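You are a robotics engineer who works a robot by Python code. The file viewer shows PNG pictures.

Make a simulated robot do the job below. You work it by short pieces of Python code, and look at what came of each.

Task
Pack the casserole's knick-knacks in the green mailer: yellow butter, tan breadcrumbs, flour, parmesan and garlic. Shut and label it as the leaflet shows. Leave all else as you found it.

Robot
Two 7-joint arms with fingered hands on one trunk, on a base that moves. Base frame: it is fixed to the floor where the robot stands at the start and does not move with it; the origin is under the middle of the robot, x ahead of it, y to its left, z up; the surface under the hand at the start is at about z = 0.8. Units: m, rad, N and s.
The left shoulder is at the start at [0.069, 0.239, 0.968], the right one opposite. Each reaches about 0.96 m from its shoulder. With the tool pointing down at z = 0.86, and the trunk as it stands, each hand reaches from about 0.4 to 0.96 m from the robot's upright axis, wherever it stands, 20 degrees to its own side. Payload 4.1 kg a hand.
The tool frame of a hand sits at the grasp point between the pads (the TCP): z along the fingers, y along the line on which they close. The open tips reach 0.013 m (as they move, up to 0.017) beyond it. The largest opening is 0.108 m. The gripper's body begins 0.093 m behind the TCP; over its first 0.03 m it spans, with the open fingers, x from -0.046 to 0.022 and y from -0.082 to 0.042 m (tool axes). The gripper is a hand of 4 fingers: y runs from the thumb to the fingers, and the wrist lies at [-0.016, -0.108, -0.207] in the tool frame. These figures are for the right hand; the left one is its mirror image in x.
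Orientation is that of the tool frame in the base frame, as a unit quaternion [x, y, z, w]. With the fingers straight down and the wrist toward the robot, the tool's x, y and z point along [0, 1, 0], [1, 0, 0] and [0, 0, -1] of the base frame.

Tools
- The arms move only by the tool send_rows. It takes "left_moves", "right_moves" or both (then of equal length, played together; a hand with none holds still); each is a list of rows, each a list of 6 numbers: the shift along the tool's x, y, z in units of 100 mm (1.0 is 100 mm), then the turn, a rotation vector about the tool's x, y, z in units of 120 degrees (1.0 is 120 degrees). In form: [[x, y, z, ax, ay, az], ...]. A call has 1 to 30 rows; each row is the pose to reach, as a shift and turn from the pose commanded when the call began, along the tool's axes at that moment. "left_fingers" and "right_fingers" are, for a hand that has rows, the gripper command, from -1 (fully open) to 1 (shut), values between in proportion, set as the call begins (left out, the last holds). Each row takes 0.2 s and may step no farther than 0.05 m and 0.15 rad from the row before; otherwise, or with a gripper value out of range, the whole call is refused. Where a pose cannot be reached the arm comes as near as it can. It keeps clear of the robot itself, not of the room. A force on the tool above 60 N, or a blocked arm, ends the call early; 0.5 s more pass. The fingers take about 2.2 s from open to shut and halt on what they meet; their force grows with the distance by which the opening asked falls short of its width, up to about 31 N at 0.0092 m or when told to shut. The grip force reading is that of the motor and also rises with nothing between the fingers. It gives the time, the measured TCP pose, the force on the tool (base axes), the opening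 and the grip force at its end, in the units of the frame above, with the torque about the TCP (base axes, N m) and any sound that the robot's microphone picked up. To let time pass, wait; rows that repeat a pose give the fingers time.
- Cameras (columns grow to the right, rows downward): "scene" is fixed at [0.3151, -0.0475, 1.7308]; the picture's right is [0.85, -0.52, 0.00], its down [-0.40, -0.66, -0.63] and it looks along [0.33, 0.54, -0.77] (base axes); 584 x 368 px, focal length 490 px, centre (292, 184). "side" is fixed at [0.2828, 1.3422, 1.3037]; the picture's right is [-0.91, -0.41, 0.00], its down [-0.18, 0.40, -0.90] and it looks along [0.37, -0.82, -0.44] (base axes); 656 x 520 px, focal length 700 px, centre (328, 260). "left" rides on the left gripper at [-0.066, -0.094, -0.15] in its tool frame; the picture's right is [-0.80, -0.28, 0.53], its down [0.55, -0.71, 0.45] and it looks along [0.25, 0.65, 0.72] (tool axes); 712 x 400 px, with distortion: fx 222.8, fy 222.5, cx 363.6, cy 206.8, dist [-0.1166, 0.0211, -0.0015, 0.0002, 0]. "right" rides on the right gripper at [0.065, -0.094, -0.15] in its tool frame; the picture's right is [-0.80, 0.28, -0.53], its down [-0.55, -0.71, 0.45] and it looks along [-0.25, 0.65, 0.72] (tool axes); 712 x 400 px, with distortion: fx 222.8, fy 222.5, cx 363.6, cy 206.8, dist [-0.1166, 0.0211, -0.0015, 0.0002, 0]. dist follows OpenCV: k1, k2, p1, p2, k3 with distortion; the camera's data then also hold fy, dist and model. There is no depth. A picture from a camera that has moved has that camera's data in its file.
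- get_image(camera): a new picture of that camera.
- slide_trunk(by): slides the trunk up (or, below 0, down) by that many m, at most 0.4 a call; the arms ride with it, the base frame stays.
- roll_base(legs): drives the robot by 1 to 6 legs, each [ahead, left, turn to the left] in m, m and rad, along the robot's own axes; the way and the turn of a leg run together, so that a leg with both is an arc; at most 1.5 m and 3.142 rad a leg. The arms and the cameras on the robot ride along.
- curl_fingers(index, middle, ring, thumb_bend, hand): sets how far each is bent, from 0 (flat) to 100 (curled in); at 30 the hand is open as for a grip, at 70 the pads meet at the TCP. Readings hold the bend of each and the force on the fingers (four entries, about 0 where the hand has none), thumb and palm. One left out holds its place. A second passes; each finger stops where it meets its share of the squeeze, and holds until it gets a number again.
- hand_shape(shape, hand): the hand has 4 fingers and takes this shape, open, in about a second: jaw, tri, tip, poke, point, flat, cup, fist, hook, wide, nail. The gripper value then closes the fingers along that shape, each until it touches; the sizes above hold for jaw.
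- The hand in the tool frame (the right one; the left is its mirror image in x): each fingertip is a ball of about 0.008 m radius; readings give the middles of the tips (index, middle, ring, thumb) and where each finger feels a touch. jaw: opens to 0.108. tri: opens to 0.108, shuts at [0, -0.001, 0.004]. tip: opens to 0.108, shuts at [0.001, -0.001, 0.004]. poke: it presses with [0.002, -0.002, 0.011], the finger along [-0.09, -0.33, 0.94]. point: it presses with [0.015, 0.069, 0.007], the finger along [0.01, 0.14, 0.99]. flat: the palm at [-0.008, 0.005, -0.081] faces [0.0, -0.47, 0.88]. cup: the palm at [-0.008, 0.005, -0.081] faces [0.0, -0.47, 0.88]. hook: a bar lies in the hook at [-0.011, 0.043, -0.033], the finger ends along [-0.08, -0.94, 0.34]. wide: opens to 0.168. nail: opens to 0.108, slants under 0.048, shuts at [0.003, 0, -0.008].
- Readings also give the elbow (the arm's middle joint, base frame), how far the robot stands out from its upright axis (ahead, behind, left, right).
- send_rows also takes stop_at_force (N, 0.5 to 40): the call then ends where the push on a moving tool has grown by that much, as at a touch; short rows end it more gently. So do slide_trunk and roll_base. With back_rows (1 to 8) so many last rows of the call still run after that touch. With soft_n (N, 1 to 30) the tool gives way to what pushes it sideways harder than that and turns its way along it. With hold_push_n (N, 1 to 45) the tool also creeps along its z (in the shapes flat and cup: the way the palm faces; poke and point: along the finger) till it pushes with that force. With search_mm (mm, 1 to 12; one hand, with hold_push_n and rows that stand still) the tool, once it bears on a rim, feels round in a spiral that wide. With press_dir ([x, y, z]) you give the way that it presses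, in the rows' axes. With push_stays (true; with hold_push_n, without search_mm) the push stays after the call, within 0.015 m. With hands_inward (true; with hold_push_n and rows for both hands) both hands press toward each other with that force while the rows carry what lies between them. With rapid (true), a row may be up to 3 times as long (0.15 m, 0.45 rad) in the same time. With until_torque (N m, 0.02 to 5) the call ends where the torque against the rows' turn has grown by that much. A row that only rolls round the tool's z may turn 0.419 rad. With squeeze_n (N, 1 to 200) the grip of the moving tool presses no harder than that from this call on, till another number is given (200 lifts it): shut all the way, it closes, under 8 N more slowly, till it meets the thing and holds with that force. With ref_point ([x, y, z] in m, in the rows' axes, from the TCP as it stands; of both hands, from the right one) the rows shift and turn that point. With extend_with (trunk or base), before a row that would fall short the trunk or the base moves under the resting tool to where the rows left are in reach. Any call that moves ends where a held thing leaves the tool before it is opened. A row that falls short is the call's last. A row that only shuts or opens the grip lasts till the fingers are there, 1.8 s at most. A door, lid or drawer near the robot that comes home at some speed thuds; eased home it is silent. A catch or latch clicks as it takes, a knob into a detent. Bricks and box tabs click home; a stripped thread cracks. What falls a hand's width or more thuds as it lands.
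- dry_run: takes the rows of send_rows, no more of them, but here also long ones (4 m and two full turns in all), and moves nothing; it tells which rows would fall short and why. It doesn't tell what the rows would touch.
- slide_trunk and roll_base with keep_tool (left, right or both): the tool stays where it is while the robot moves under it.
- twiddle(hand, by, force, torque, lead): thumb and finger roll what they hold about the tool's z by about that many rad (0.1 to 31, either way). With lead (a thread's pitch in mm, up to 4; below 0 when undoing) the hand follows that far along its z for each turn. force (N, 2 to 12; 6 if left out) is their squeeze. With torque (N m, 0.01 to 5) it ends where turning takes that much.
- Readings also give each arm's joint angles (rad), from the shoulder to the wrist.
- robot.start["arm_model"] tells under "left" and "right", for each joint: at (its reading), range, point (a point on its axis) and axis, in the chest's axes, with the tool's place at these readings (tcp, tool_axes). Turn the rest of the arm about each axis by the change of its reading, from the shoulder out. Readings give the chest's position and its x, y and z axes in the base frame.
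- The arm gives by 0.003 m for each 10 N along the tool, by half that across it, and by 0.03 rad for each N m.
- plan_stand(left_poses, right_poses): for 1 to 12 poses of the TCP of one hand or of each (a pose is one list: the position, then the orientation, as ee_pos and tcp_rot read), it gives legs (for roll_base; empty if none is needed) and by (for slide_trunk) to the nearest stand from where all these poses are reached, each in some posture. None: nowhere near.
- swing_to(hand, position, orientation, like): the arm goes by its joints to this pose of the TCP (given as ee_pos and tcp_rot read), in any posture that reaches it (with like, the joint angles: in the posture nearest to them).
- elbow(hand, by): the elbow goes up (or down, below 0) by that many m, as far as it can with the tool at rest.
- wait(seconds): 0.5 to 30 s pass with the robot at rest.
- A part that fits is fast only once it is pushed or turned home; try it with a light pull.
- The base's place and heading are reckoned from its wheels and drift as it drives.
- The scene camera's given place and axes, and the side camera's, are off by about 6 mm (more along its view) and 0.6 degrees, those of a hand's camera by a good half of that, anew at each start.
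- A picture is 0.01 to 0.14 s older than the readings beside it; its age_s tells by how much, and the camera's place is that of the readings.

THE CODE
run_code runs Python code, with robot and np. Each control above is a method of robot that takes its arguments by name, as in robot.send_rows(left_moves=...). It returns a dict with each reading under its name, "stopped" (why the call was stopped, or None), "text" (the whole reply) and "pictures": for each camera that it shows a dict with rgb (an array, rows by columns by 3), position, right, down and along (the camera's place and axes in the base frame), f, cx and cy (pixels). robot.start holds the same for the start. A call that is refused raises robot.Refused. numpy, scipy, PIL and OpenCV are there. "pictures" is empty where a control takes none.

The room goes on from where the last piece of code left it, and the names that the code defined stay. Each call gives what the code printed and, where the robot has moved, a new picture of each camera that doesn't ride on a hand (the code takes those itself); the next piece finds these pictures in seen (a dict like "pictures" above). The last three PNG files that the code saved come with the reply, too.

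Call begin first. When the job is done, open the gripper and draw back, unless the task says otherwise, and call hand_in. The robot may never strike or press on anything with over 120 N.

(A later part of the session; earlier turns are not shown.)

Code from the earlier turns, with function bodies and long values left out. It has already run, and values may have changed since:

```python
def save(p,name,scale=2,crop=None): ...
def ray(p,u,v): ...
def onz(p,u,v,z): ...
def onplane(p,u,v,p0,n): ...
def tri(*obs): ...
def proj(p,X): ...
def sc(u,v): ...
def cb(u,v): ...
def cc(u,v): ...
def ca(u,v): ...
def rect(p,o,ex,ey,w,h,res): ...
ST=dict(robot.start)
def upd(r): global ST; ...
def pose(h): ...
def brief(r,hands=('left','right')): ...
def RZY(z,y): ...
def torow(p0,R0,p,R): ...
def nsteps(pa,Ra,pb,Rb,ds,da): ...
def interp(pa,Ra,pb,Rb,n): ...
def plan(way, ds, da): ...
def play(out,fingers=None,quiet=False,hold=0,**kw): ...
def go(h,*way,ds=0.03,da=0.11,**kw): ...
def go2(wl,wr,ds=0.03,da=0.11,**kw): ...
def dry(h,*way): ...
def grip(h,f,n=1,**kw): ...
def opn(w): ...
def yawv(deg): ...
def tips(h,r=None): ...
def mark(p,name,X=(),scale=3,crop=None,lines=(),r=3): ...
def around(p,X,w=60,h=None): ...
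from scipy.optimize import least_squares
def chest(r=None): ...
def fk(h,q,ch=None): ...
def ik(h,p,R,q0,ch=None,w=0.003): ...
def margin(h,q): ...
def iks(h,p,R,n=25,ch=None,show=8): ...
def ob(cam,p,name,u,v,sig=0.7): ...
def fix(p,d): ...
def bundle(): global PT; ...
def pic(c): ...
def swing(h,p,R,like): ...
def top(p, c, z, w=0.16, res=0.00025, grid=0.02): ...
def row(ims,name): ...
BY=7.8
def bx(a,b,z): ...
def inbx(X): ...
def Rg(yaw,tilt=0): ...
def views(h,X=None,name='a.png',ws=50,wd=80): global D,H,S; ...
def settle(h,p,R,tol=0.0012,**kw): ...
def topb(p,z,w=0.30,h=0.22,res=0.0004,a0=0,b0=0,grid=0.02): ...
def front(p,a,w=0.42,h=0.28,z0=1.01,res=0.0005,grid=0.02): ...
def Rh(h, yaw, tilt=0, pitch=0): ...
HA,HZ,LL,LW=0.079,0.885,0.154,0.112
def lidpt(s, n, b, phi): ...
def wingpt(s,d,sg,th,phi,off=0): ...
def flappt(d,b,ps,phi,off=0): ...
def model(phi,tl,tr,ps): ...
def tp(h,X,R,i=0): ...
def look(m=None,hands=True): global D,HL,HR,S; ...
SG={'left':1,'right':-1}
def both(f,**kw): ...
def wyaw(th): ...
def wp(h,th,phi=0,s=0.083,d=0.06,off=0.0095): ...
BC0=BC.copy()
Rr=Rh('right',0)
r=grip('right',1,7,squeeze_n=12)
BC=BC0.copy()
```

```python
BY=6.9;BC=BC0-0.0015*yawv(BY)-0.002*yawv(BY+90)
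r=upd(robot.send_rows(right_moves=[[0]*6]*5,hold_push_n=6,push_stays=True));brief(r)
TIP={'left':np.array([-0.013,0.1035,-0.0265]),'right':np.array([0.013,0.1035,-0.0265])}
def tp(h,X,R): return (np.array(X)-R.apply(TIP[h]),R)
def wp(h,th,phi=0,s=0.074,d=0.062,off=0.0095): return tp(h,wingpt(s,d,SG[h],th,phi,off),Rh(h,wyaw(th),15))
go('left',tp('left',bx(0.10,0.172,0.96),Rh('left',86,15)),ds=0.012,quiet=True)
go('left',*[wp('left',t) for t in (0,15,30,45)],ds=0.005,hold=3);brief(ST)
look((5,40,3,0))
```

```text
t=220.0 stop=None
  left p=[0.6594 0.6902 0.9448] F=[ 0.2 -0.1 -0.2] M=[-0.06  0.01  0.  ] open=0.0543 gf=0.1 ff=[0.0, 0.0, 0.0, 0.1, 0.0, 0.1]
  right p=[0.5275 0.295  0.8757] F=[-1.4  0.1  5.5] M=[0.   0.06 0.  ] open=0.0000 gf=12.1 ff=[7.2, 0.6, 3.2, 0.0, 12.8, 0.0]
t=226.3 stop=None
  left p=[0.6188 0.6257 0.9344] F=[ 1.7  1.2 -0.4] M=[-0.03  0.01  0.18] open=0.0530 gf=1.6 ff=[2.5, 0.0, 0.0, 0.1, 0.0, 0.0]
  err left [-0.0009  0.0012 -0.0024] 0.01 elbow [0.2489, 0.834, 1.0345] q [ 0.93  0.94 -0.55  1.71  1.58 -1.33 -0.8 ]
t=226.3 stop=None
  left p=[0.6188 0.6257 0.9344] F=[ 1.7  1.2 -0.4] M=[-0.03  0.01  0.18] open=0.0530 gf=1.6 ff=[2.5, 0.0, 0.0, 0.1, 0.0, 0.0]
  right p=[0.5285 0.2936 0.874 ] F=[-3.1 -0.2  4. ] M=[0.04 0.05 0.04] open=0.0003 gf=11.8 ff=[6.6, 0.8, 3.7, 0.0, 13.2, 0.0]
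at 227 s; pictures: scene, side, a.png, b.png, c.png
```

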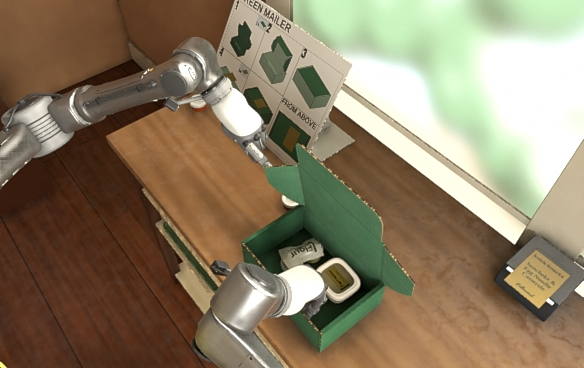

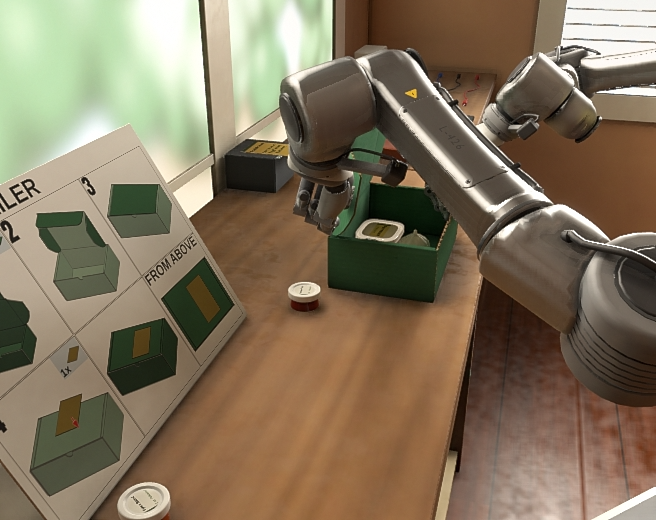

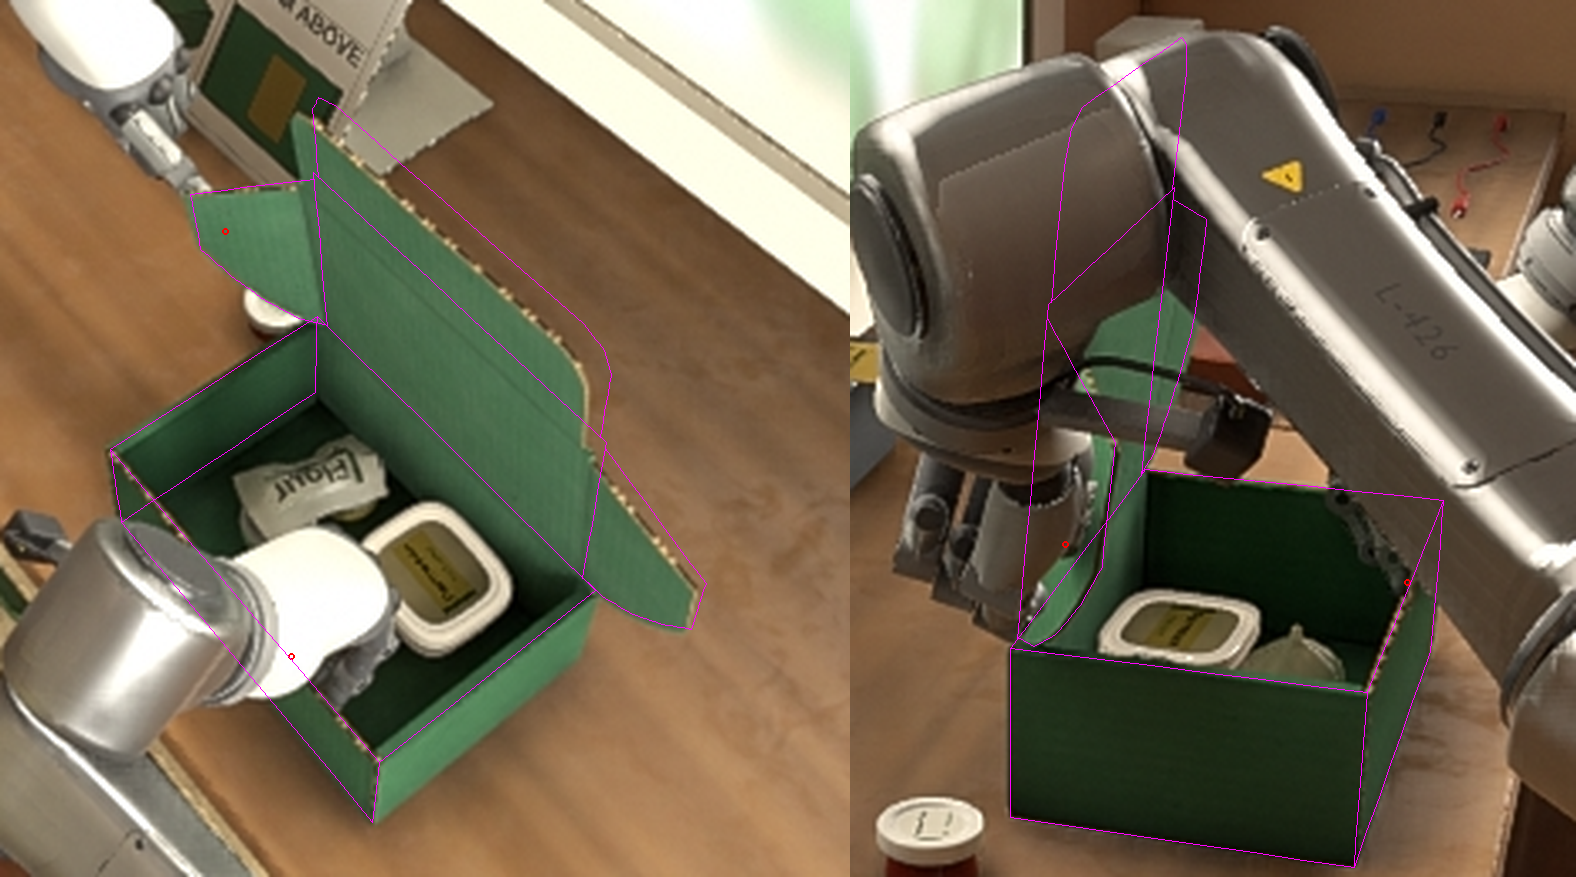

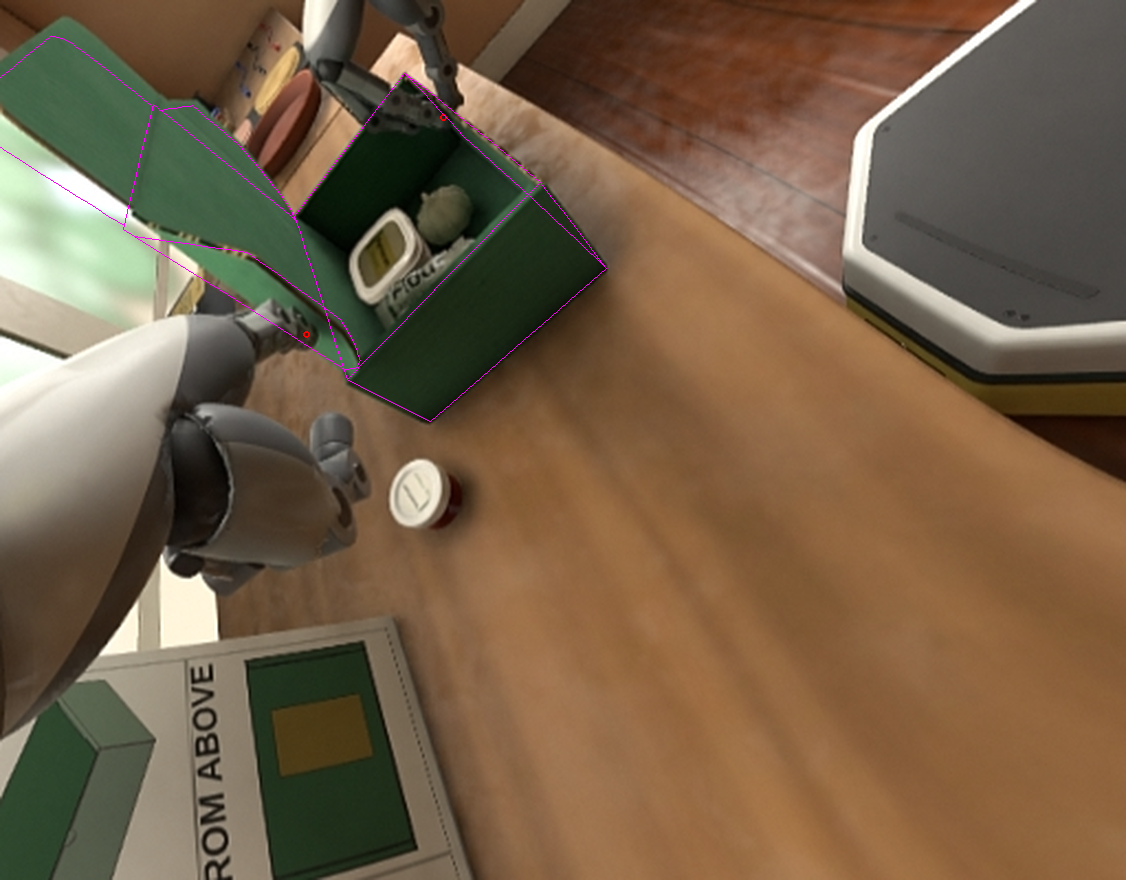

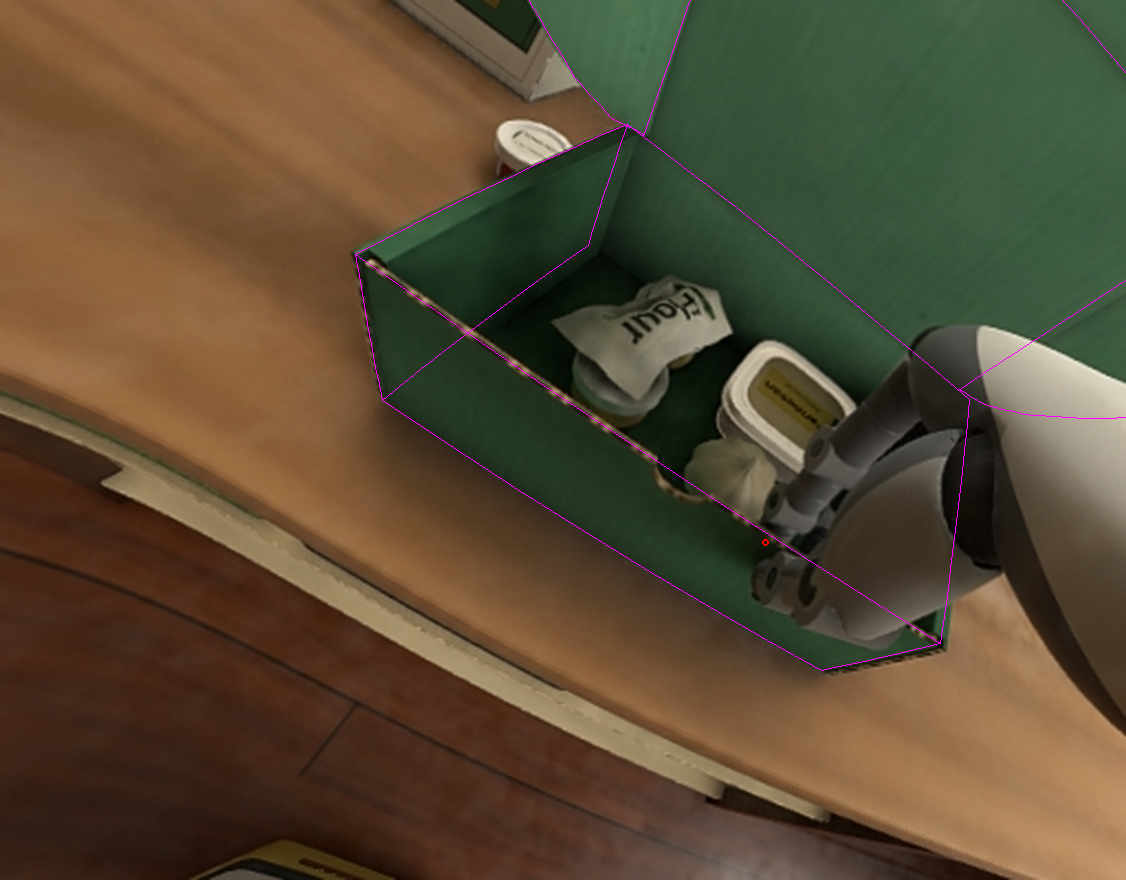

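```python
go('left',*[wp('left',t,ph,d=0.06) for t,ph in ((50,6),(62,6),(75,5),(88,4),(100,3),(110,2))],ds=0.006,hold=3);brief(ST)
look((3,108,3,0))
```

```text
t=231.3 stop=None
  left p=[0.5699 0.5549 0.9352] F=[-0.3  1.5 -0.6] M=[0.   0.01 0.07] open=0.0509 gf=1.1 ff=[1.2, 0.1, 0.1, 0.1, 0.0, 0.1]
  err left [-0.0007  0.0001  0.0006] 0.014 elbow [0.2368, 0.8353, 1.0179] q [ 0.87  0.94 -0.62  2.07  1.24 -1.26 -0.18]
t=231.3 stop=None
  left p=[0.5699 0.5549 0.9352] F=[-0.3  1.5 -0.6] M=[0.   0.01 0.07] open=0.0509 gf=1.1 ff=[1.2, 0.1, 0.1, 0.1, 0.0, 0.1]
  right p=[0.5278 0.294  0.8739] F=[-1.8 -1.6  5.7] M=[0.   0.05 0.07] open=0.0011 gf=12.8 ff=[5.7, 1.0, 3.7, 0.1, 13.0, 0.0]
at 231 s; pictures: scene, side, a.png, b.png, c.png
```

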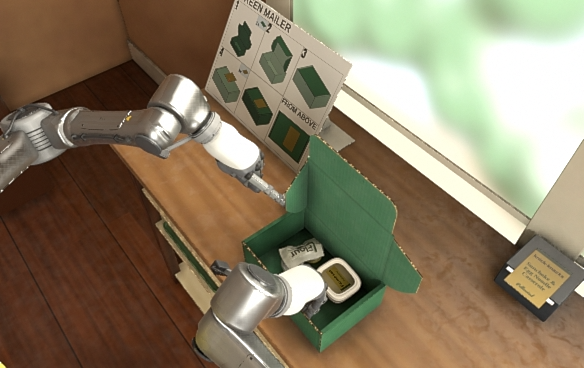

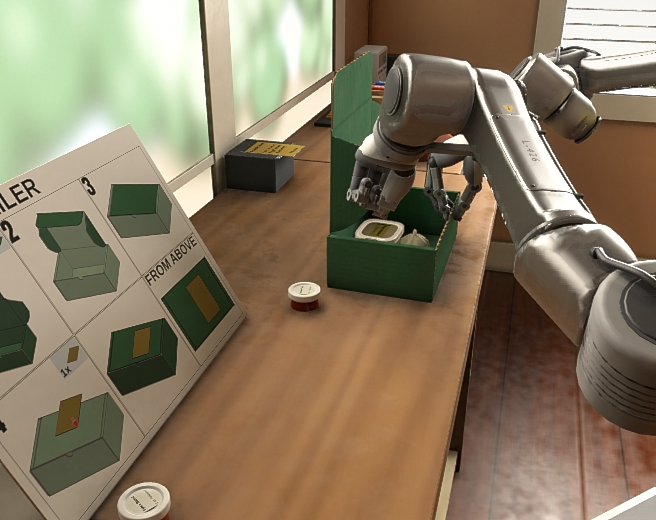

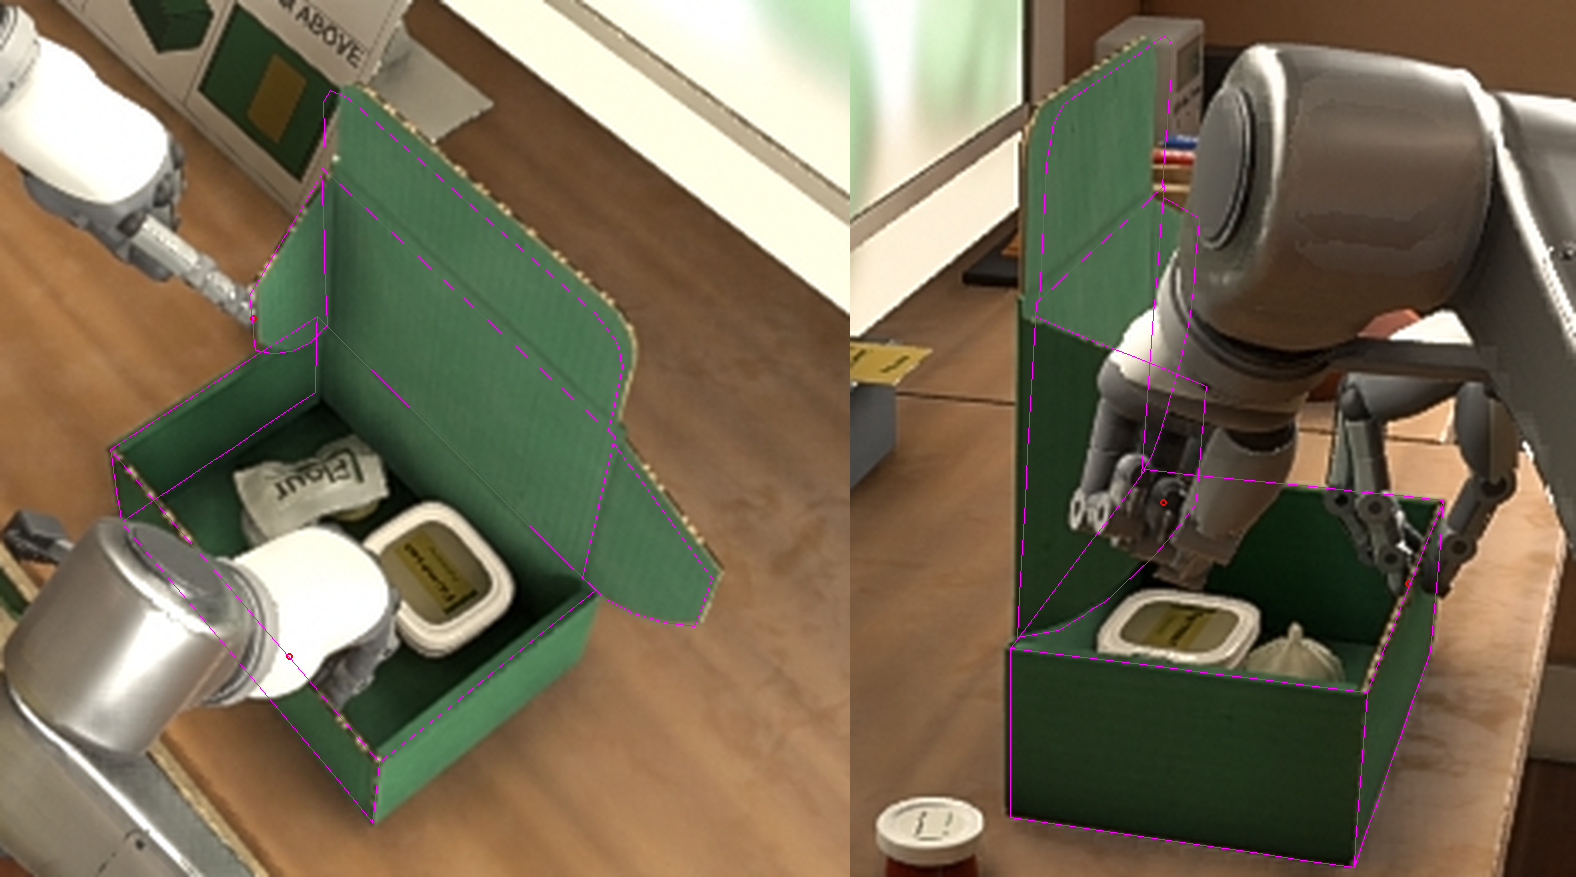

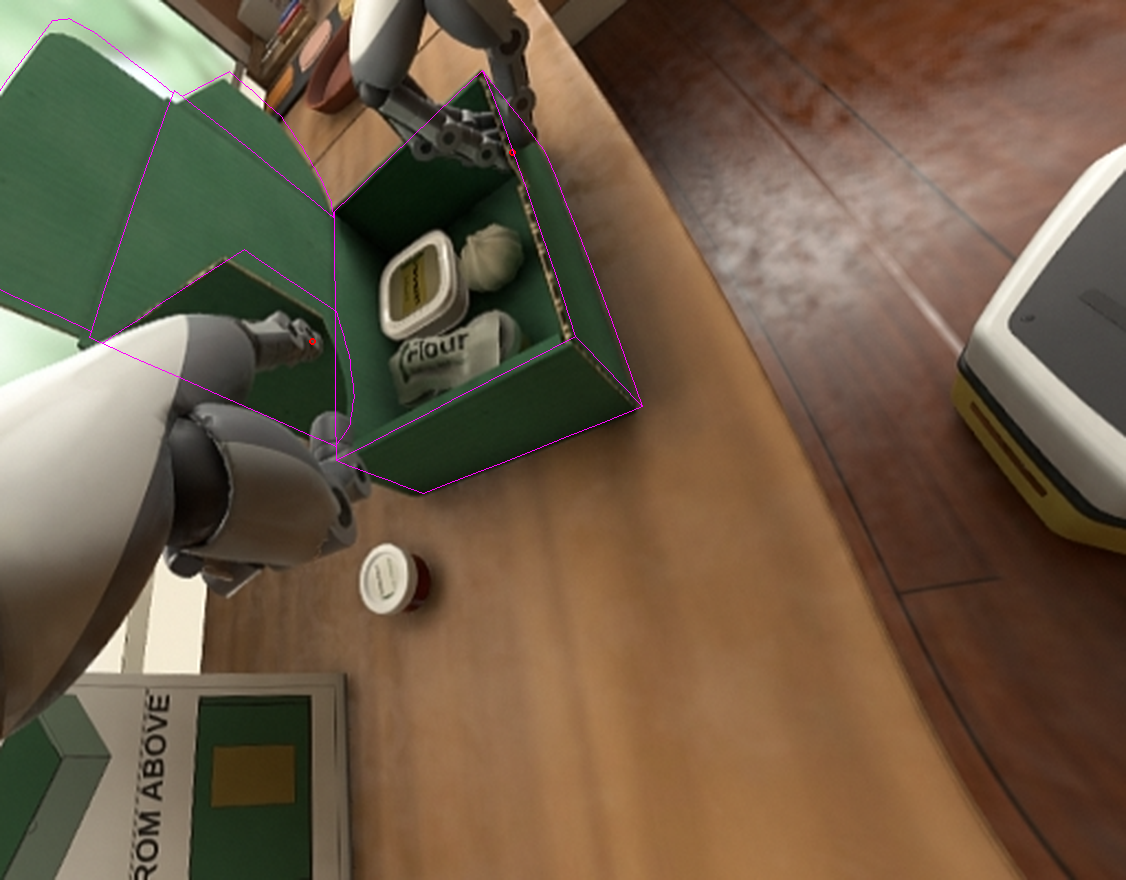

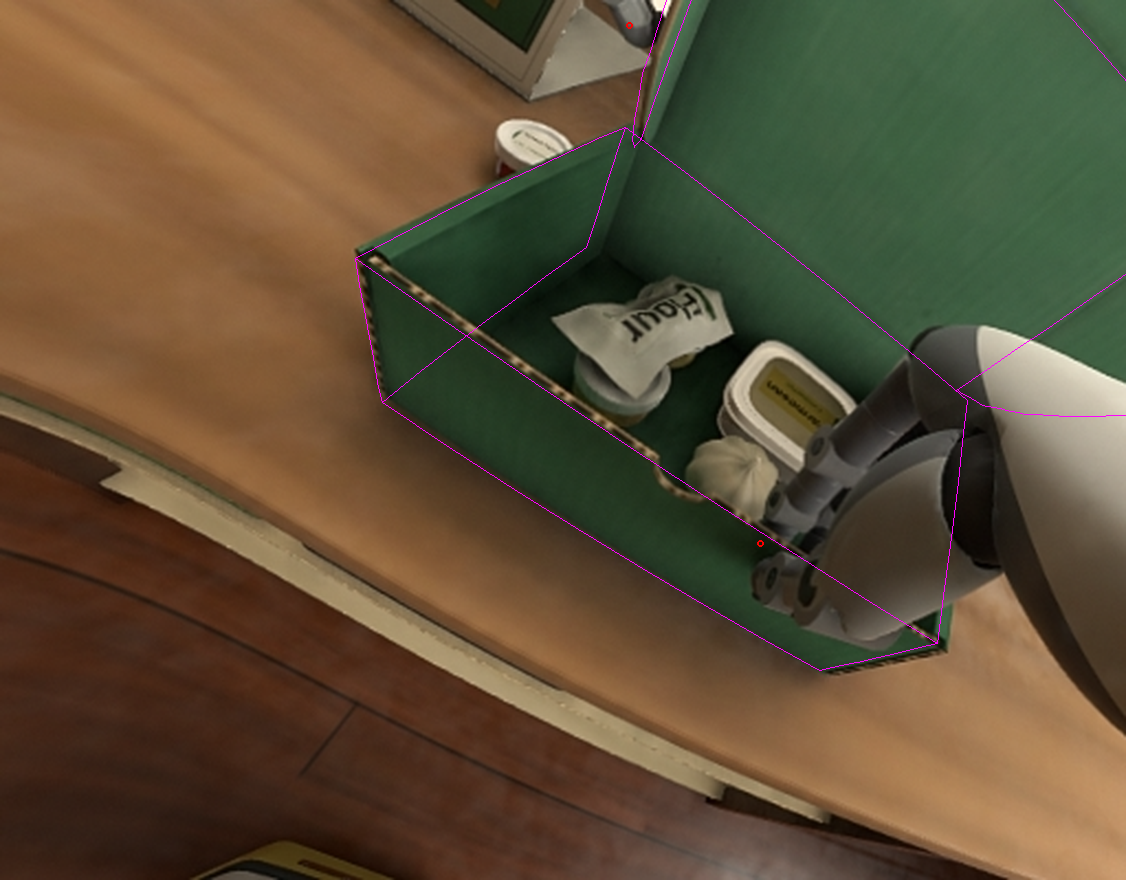

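```python
go('left',*[wp('left',t,ph,d=0.058) for t,ph in ((120,0),(128,-1),(135,-1))],ds=0.006,hold=8)
S_a=pic('scene');im1=mark(S_a,None,(),3.4,(210,110,460,368),model(-1,135,3,0))
go('left',*[wp('left',t,0,d=0.058) for t in (120,105,90,75,60)],tp('left',bx(0.03,0.20,0.96),Rh('left',80,15)),ds=0.008,hold=3)
S_b=pic('scene');im2=mark(S_b,None,(),3.4,(210,110,460,368),model(1,90,3,0));row([im1,im2],'a.png')
HL=pic('left');mark(HL,'b.png',(),2.2,(200,0,712,400),model(1,90,3,0))
```

```text
t=234.6 stop=None
  left p=[0.5742 0.5282 0.9372] F=[-1.   0.8 -0.6] M=[-0.01  0.03  0.  ] open=0.0500 gf=0.7 ff=[1.0, 0.0, 0.0, 0.1, 0.1, 0.1]
  err left [ 0.0007  0.0004 -0.0004] 0.007 elbow [0.257, 0.8167, 1.0079] q [ 0.91  0.87 -0.68  2.11  1.04 -1.34  0.09]
t=240.1 stop=None
  left p=[0.5936 0.6593 0.9378] F=[-0.2 -0.3 -0.6] M=[0.02 0.01 0.01] open=0.0550 gf=0.1 ff=[0.0, 0.0, 0.0, 0.0, 0.1, 0.0]
  err left [ 0.0012 -0.0004  0.    ] 0.008 elbow [0.2151, 0.8616, 1.0423] q [ 0.87  1.05 -0.52  1.81  1.59 -1.28 -0.72]
at 240 s; pictures: scene, side, a.png, b.png
```

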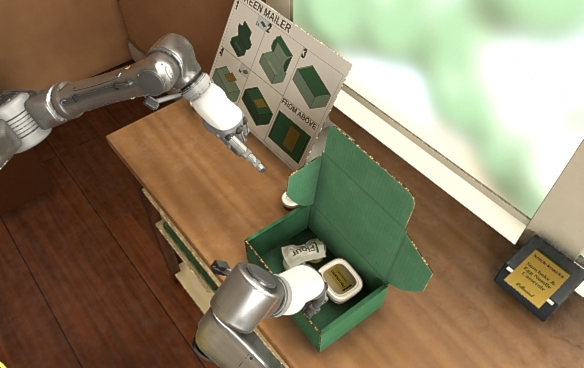

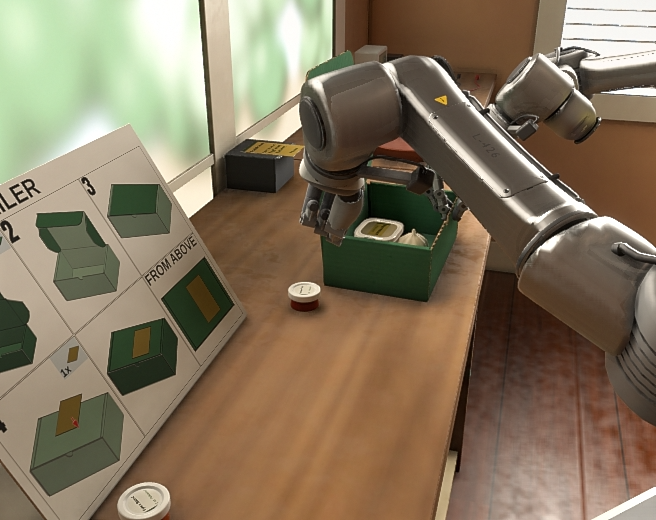

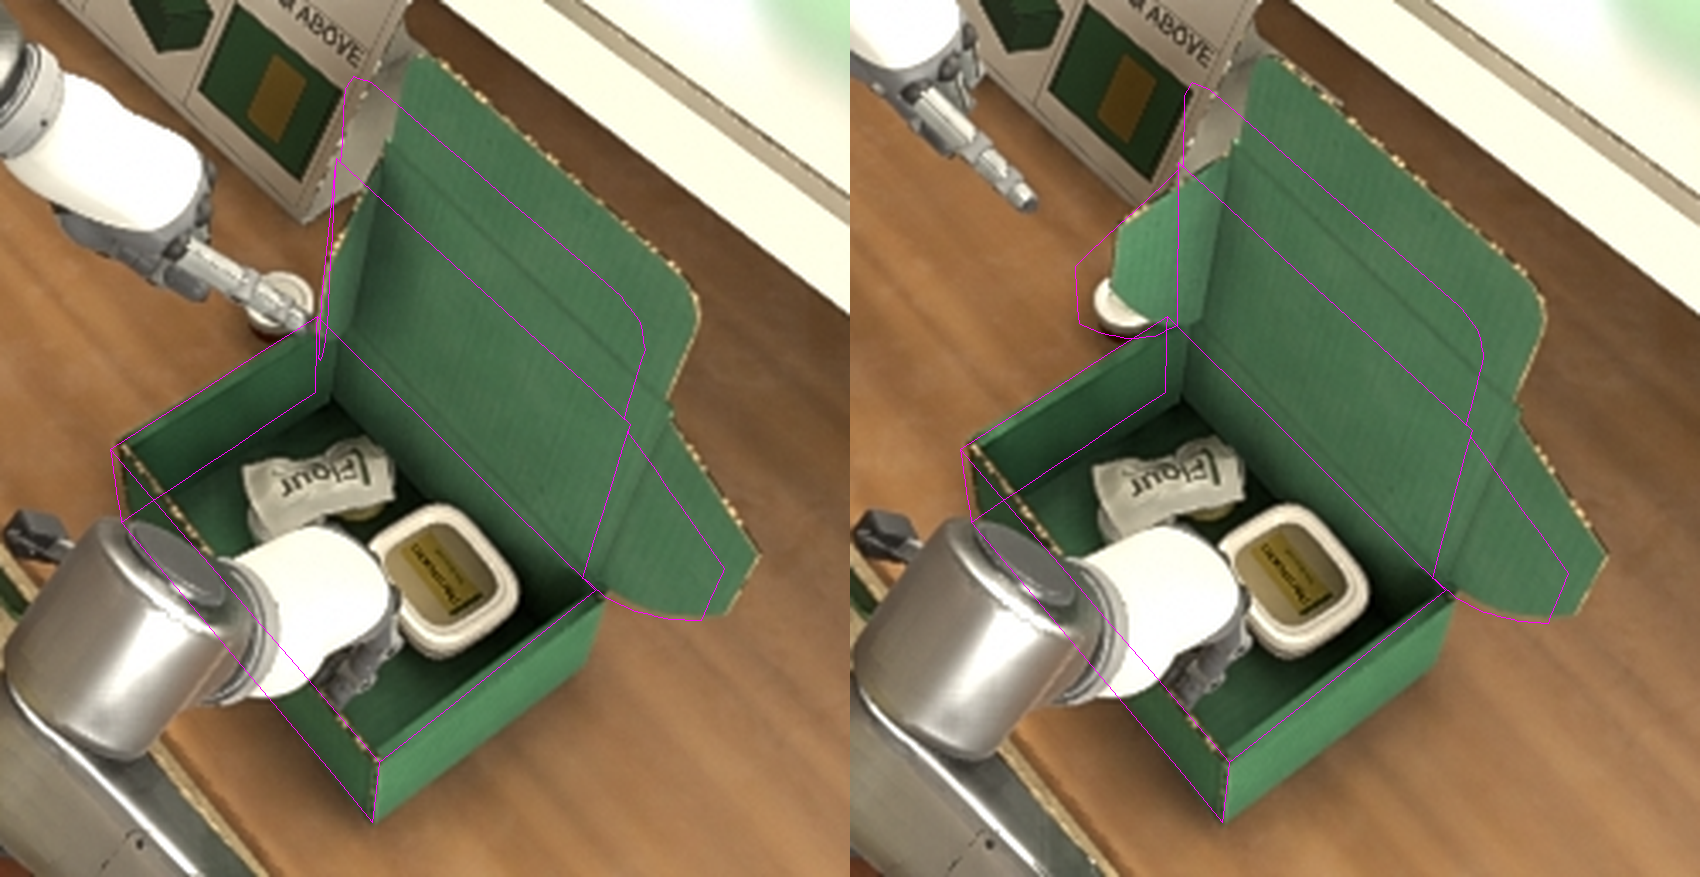

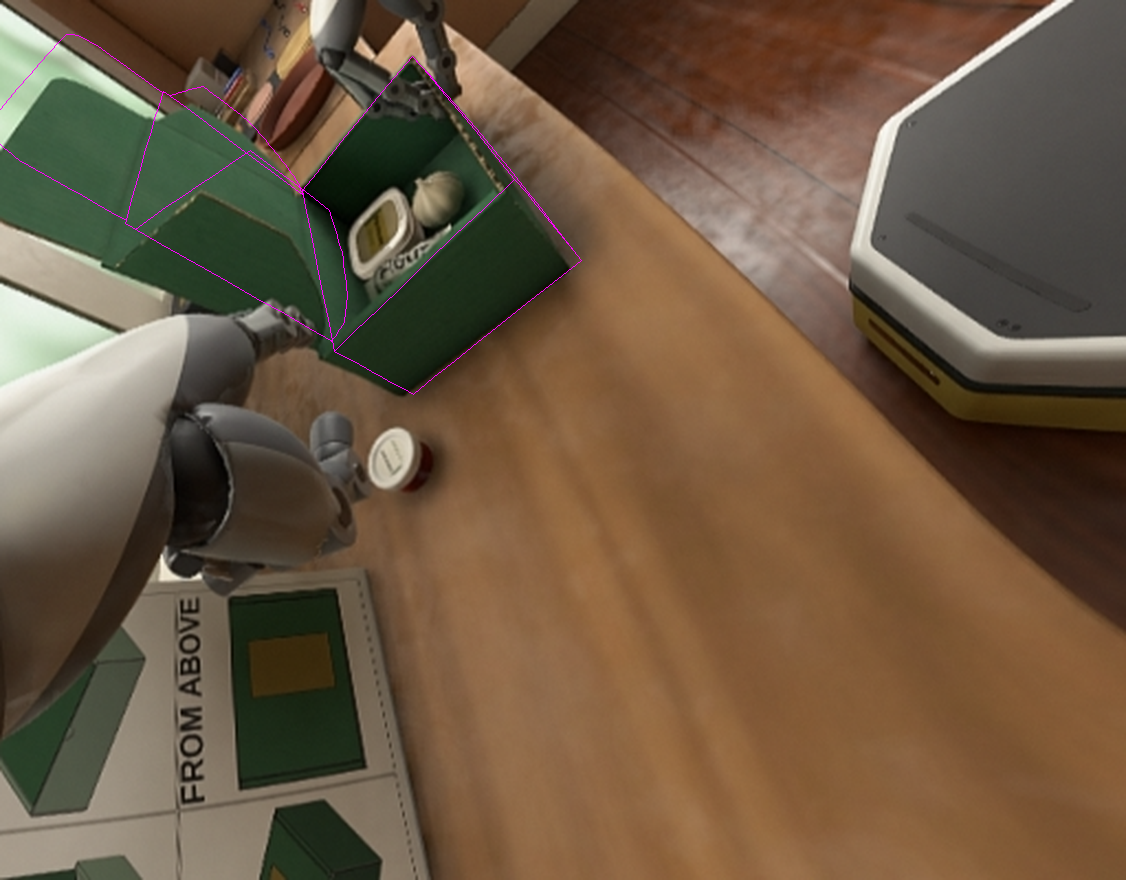

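```python
M=dict(phi=0,tl=90,tr=3,ps=0)
def mpt(n,phi,tl,tr,ps):
    B={'FLt':(-0.079,0.122,0.885),'FRt':(-0.079,-0.122,0.885),'FLb':(-0.079,0.122,0.8),'FRb':(-0.079,-0.122,0.8),'BLb':(0.080,0.122,0.8),'BRb':(0.080,-0.122,0.8),'BLt':(0.080,0.122,0.885),'BRt':(0.080,-0.122,0.885)}
    if n in B: return bx(*B[n])
    return {'cL':lambda:lidpt(LL,0,LW,phi),'cR':lambda:lidpt(LL,0,-LW,phi),'wL':lambda:wingpt(0.121,0.074,1,tl,phi),'wR':lambda:wingpt(0.121,0.074,-1,tr,phi),'wL2':lambda:wingpt(0.067,0.074,1,tl,phi),'wR2':lambda:wingpt(0.067,0.074,-1,tr,phi),'fL':lambda:flappt(0.071,0.102,ps,phi),'fR':lambda:flappt(0.071,-0.102,ps,phi)}[n]()
def fitpts(obs,keep=True):
    global BC,BY
    x0=np.r_[BC[:2]*1000,BY,M['phi'],M['tl'],M['tr'],M['ps']]
    def f(x):
        global BC,BY
        BC=np.r_[x[:2]/1000,0];BY=x[2]
        return np.r_[np.concatenate([proj(p,mpt(n,*x[3:]))-[u,v] for p,n,u,v in obs]),(x-x0)*[0.03,0.03,0.05,0.005,0.005,0.005,0.005]]
    s=least_squares(f,x0,loss='soft_l1');f(s.x)
    M.update(zip(['phi','tl','tr','ps'],s.x[3:]))
    print('BC',BC,'BY %.1f'%BY,{k:round(float(v),1) for k,v in M.items()},'res',np.round(np.linalg.norm(s.fun[:-7].reshape(-1,2),axis=1),1))
def oS(p,x0=0,**k): return [(p,n,210+(u-x0)/3.4,110+v/3.4) for n,(u,v) in k.items()]
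def oD(p,**k): return [(p,n,280+(u-850)/3.3,40+v/3.3) for n,(u,v) in k.items()]
def oL(p,**k): return [(p,n,200+u/2.2,v/2.2) for n,(u,v) in k.items()]
def oR(p,**k): return [(p,n,u/2.2,v/2.2) for n,(u,v) in k.items()]
def cur(): return (M['phi'],M['tl'],M['tr'],M['ps'])
M['tl']=130
fitpts(oS(S_a,FLt=(117,440),FRt=(377,762),FRb=(372,823),cL=(385,138),cR=(670,408),wL=(328,258),wR=(761,553),BRb=(584,665)))
M['tl']=90
fitpts(oS(S_b,850,FLt=(966,440),FRt=(1227,762),FRb=(1222,823),cL=(1229,140),cR=(1520,408),wL=(1117,225),wL2=(1111,282),wR=(1608,553),BRb=(1435,665))+oL(HL,wL=(196,193),wL2=(289,237),cL=(103,264),BLb=(402,395),FLb=(568,266)))
```

```text
BC [0.6016 0.3518 0.    ] BY 5.0 {'phi': -10.5, 'tl': 119.3, 'tr': -0.4, 'ps': 0.0} res [1.  0.1 0.7 0.7 0.6 1.  0.1 1.4]
BC [0.6031 0.3511 0.    ] BY 4.7 {'phi': -9.4, 'tl': 82.9, 'tr': 0.1, 'ps': 0.0} res [2.1 0.6 0.6 2.3 0.8 2.1 2.2 1.2 0.9 0.7 1.2 1.6 0.7 2. ]
at 240 s; pictures: none, as the robot has not moved
```

```python
S_c=pic('scene');H_c=pic('left')
r=upd(robot.wait(seconds=10));brief(r)
S_d=pic('scene');H_d=pic('left')
row([mark(H_c,None,(),4,(220,50,420,200),model(*cur())),mark(H_d,None,(),4,(220,50,420,200),model(*cur()))],'a.png')
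HR=pic('right');mark(HR,'b.png',(),6,(130,0,330,150))
```

```text
t=250.1 stop=None
  left p=[0.5938 0.6592 0.9381] F=[ 0.6 -1.   0.7] M=[ 0.    0.01 -0.02] open=0.0547 gf=0.1 ff=[0.0, 0.0, 0.0, 0.0, 0.0, 0.1]
  right p=[0.529  0.2954 0.8737] F=[ 1.2 -1.6  6.3] M=[ 0.03 -0.01  0.02] open=0.0004 gf=12.3 ff=[7.7, 1.8, 1.5, 0.1, 10.2, 0.0]
at 250 s; pictures: scene, side, a.png, b.png
```

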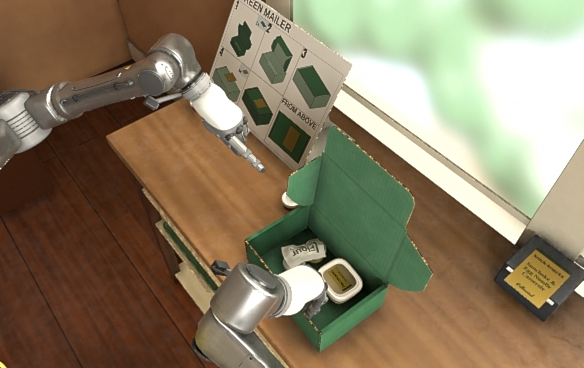

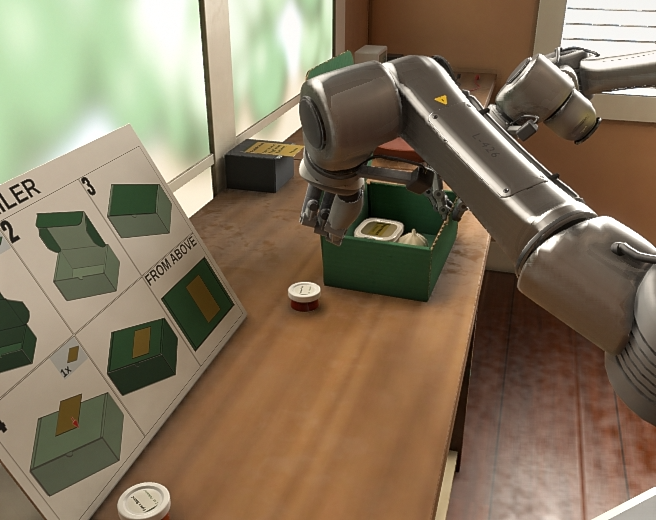

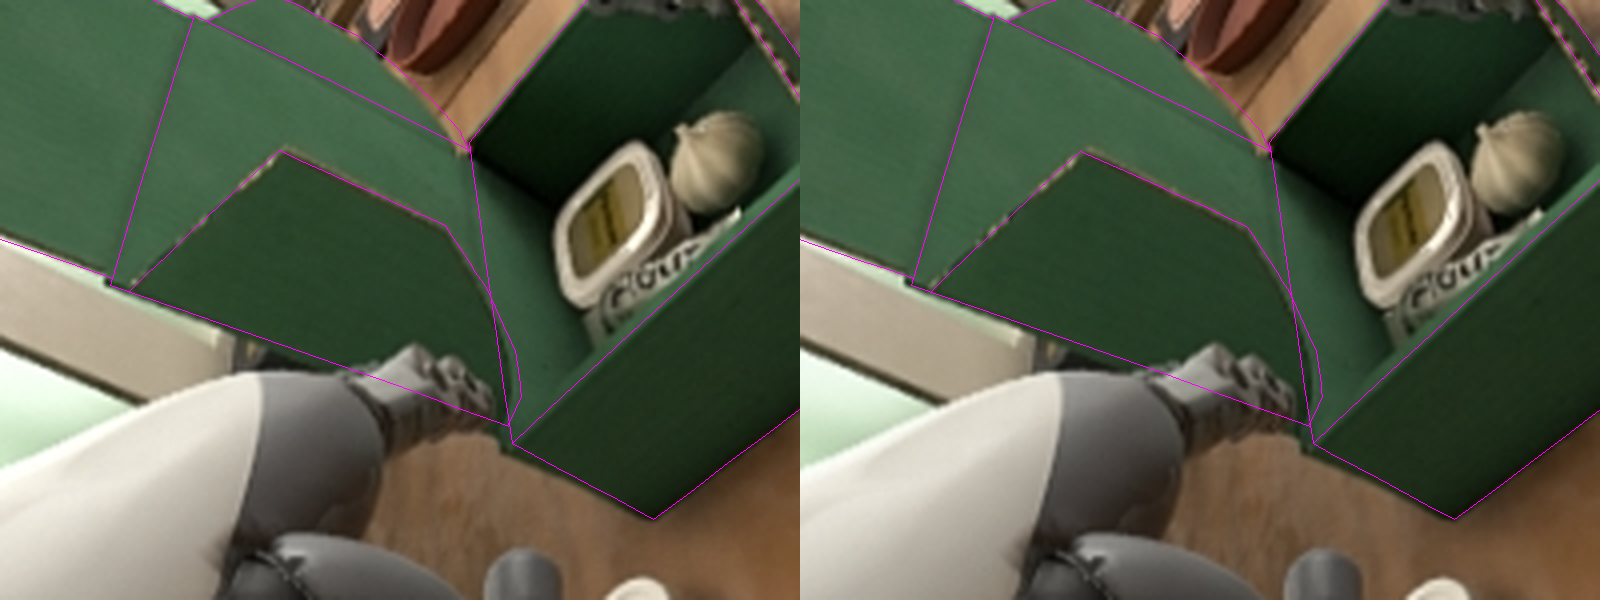

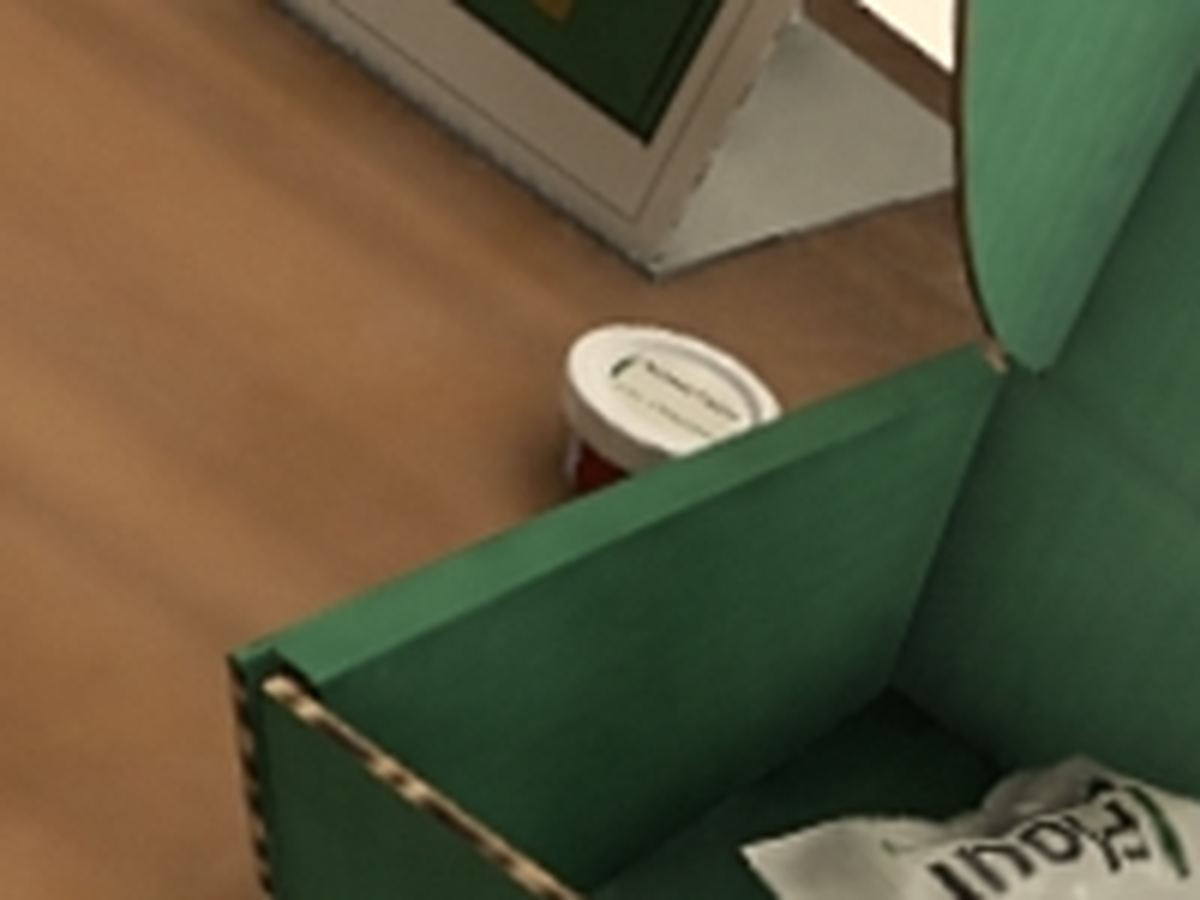

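```python
def wq(h,th,phi,s=0.064,d=0.056): return tp(h,wingpt(s,d,SG[h],th,phi,0.0095),Rh(h,float(np.interp(th,[80,135],[82,68])),15))
go('left',wq('left',72,-9.4),ds=0.012,quiet=True)
go('left',*[wq('left',t,ph) for t,ph in ((85,-9),(100,-8),(112,-7),(122,-7),(132,-7))],ds=0.006,hold=5);brief(ST)
S_a=pic('scene');im1=mark(S_a,None,(),3.4,(210,110,460,368),model(-8,130,0,0))
go('left',*[wq('left',t,-8) for t in (118,104,90,76)],tp('left',bx(0.03,0.20,0.96),Rh('left',80,15)),ds=0.008,hold=3)
S_b=pic('scene');im2=mark(S_b,None,(),3.4,(210,110,460,368),model(-9,92,0,0));row([im1,im2],'a.png')
HL=pic('left');mark(HL,'b.png',(),2.2,(200,0,712,400),model(-9,92,0,0))
```

```text
t=255.9 stop=None
  left p=[0.6066 0.5363 0.933 ] F=[-1.2  0.4 -0.4] M=[ 0.02  0.   -0.09] open=0.0547 gf=0.6 ff=[1.3, 0.0, 0.0, 0.1, 0.0, 0.0]
  err left [-0.001  -0.0008  0.0009] 0.008 elbow [0.2679, 0.8137, 1.0174] q [ 0.95  0.87 -0.66  1.94  1.25 -1.26 -0.26]
t=255.9 stop=None
  left p=[0.6066 0.5363 0.933 ] F=[-1.2  0.4 -0.4] M=[ 0.02  0.   -0.09] open=0.0547 gf=0.6 ff=[1.3, 0.0, 0.0, 0.1, 0.0, 0.0]
  right p=[0.5292 0.2955 0.8738] F=[2.1 0.8 4.8] M=[ 0.03  0.02 -0.02] open=0.0000 gf=12.5 ff=[8.4, 1.7, 1.2, 0.0, 10.1, 0.0]
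t=260.4 stop=None
  left p=[0.609  0.6591 0.9374] F=[-0.4 -0.1  0.4] M=[ 0.03  0.   -0.02] open=0.0552 gf=0.1 ff=[0.2, 0.0, 0.0, 0.1, 0.0, 0.1]
  err left [-0.      0.0012 -0.0004] 0.008 elbow [0.2278, 0.855, 1.0464] q [ 0.91  1.02 -0.55  1.74  1.6  -1.29 -0.78]
at 260 s; pictures: scene, side, a.png, b.png
```

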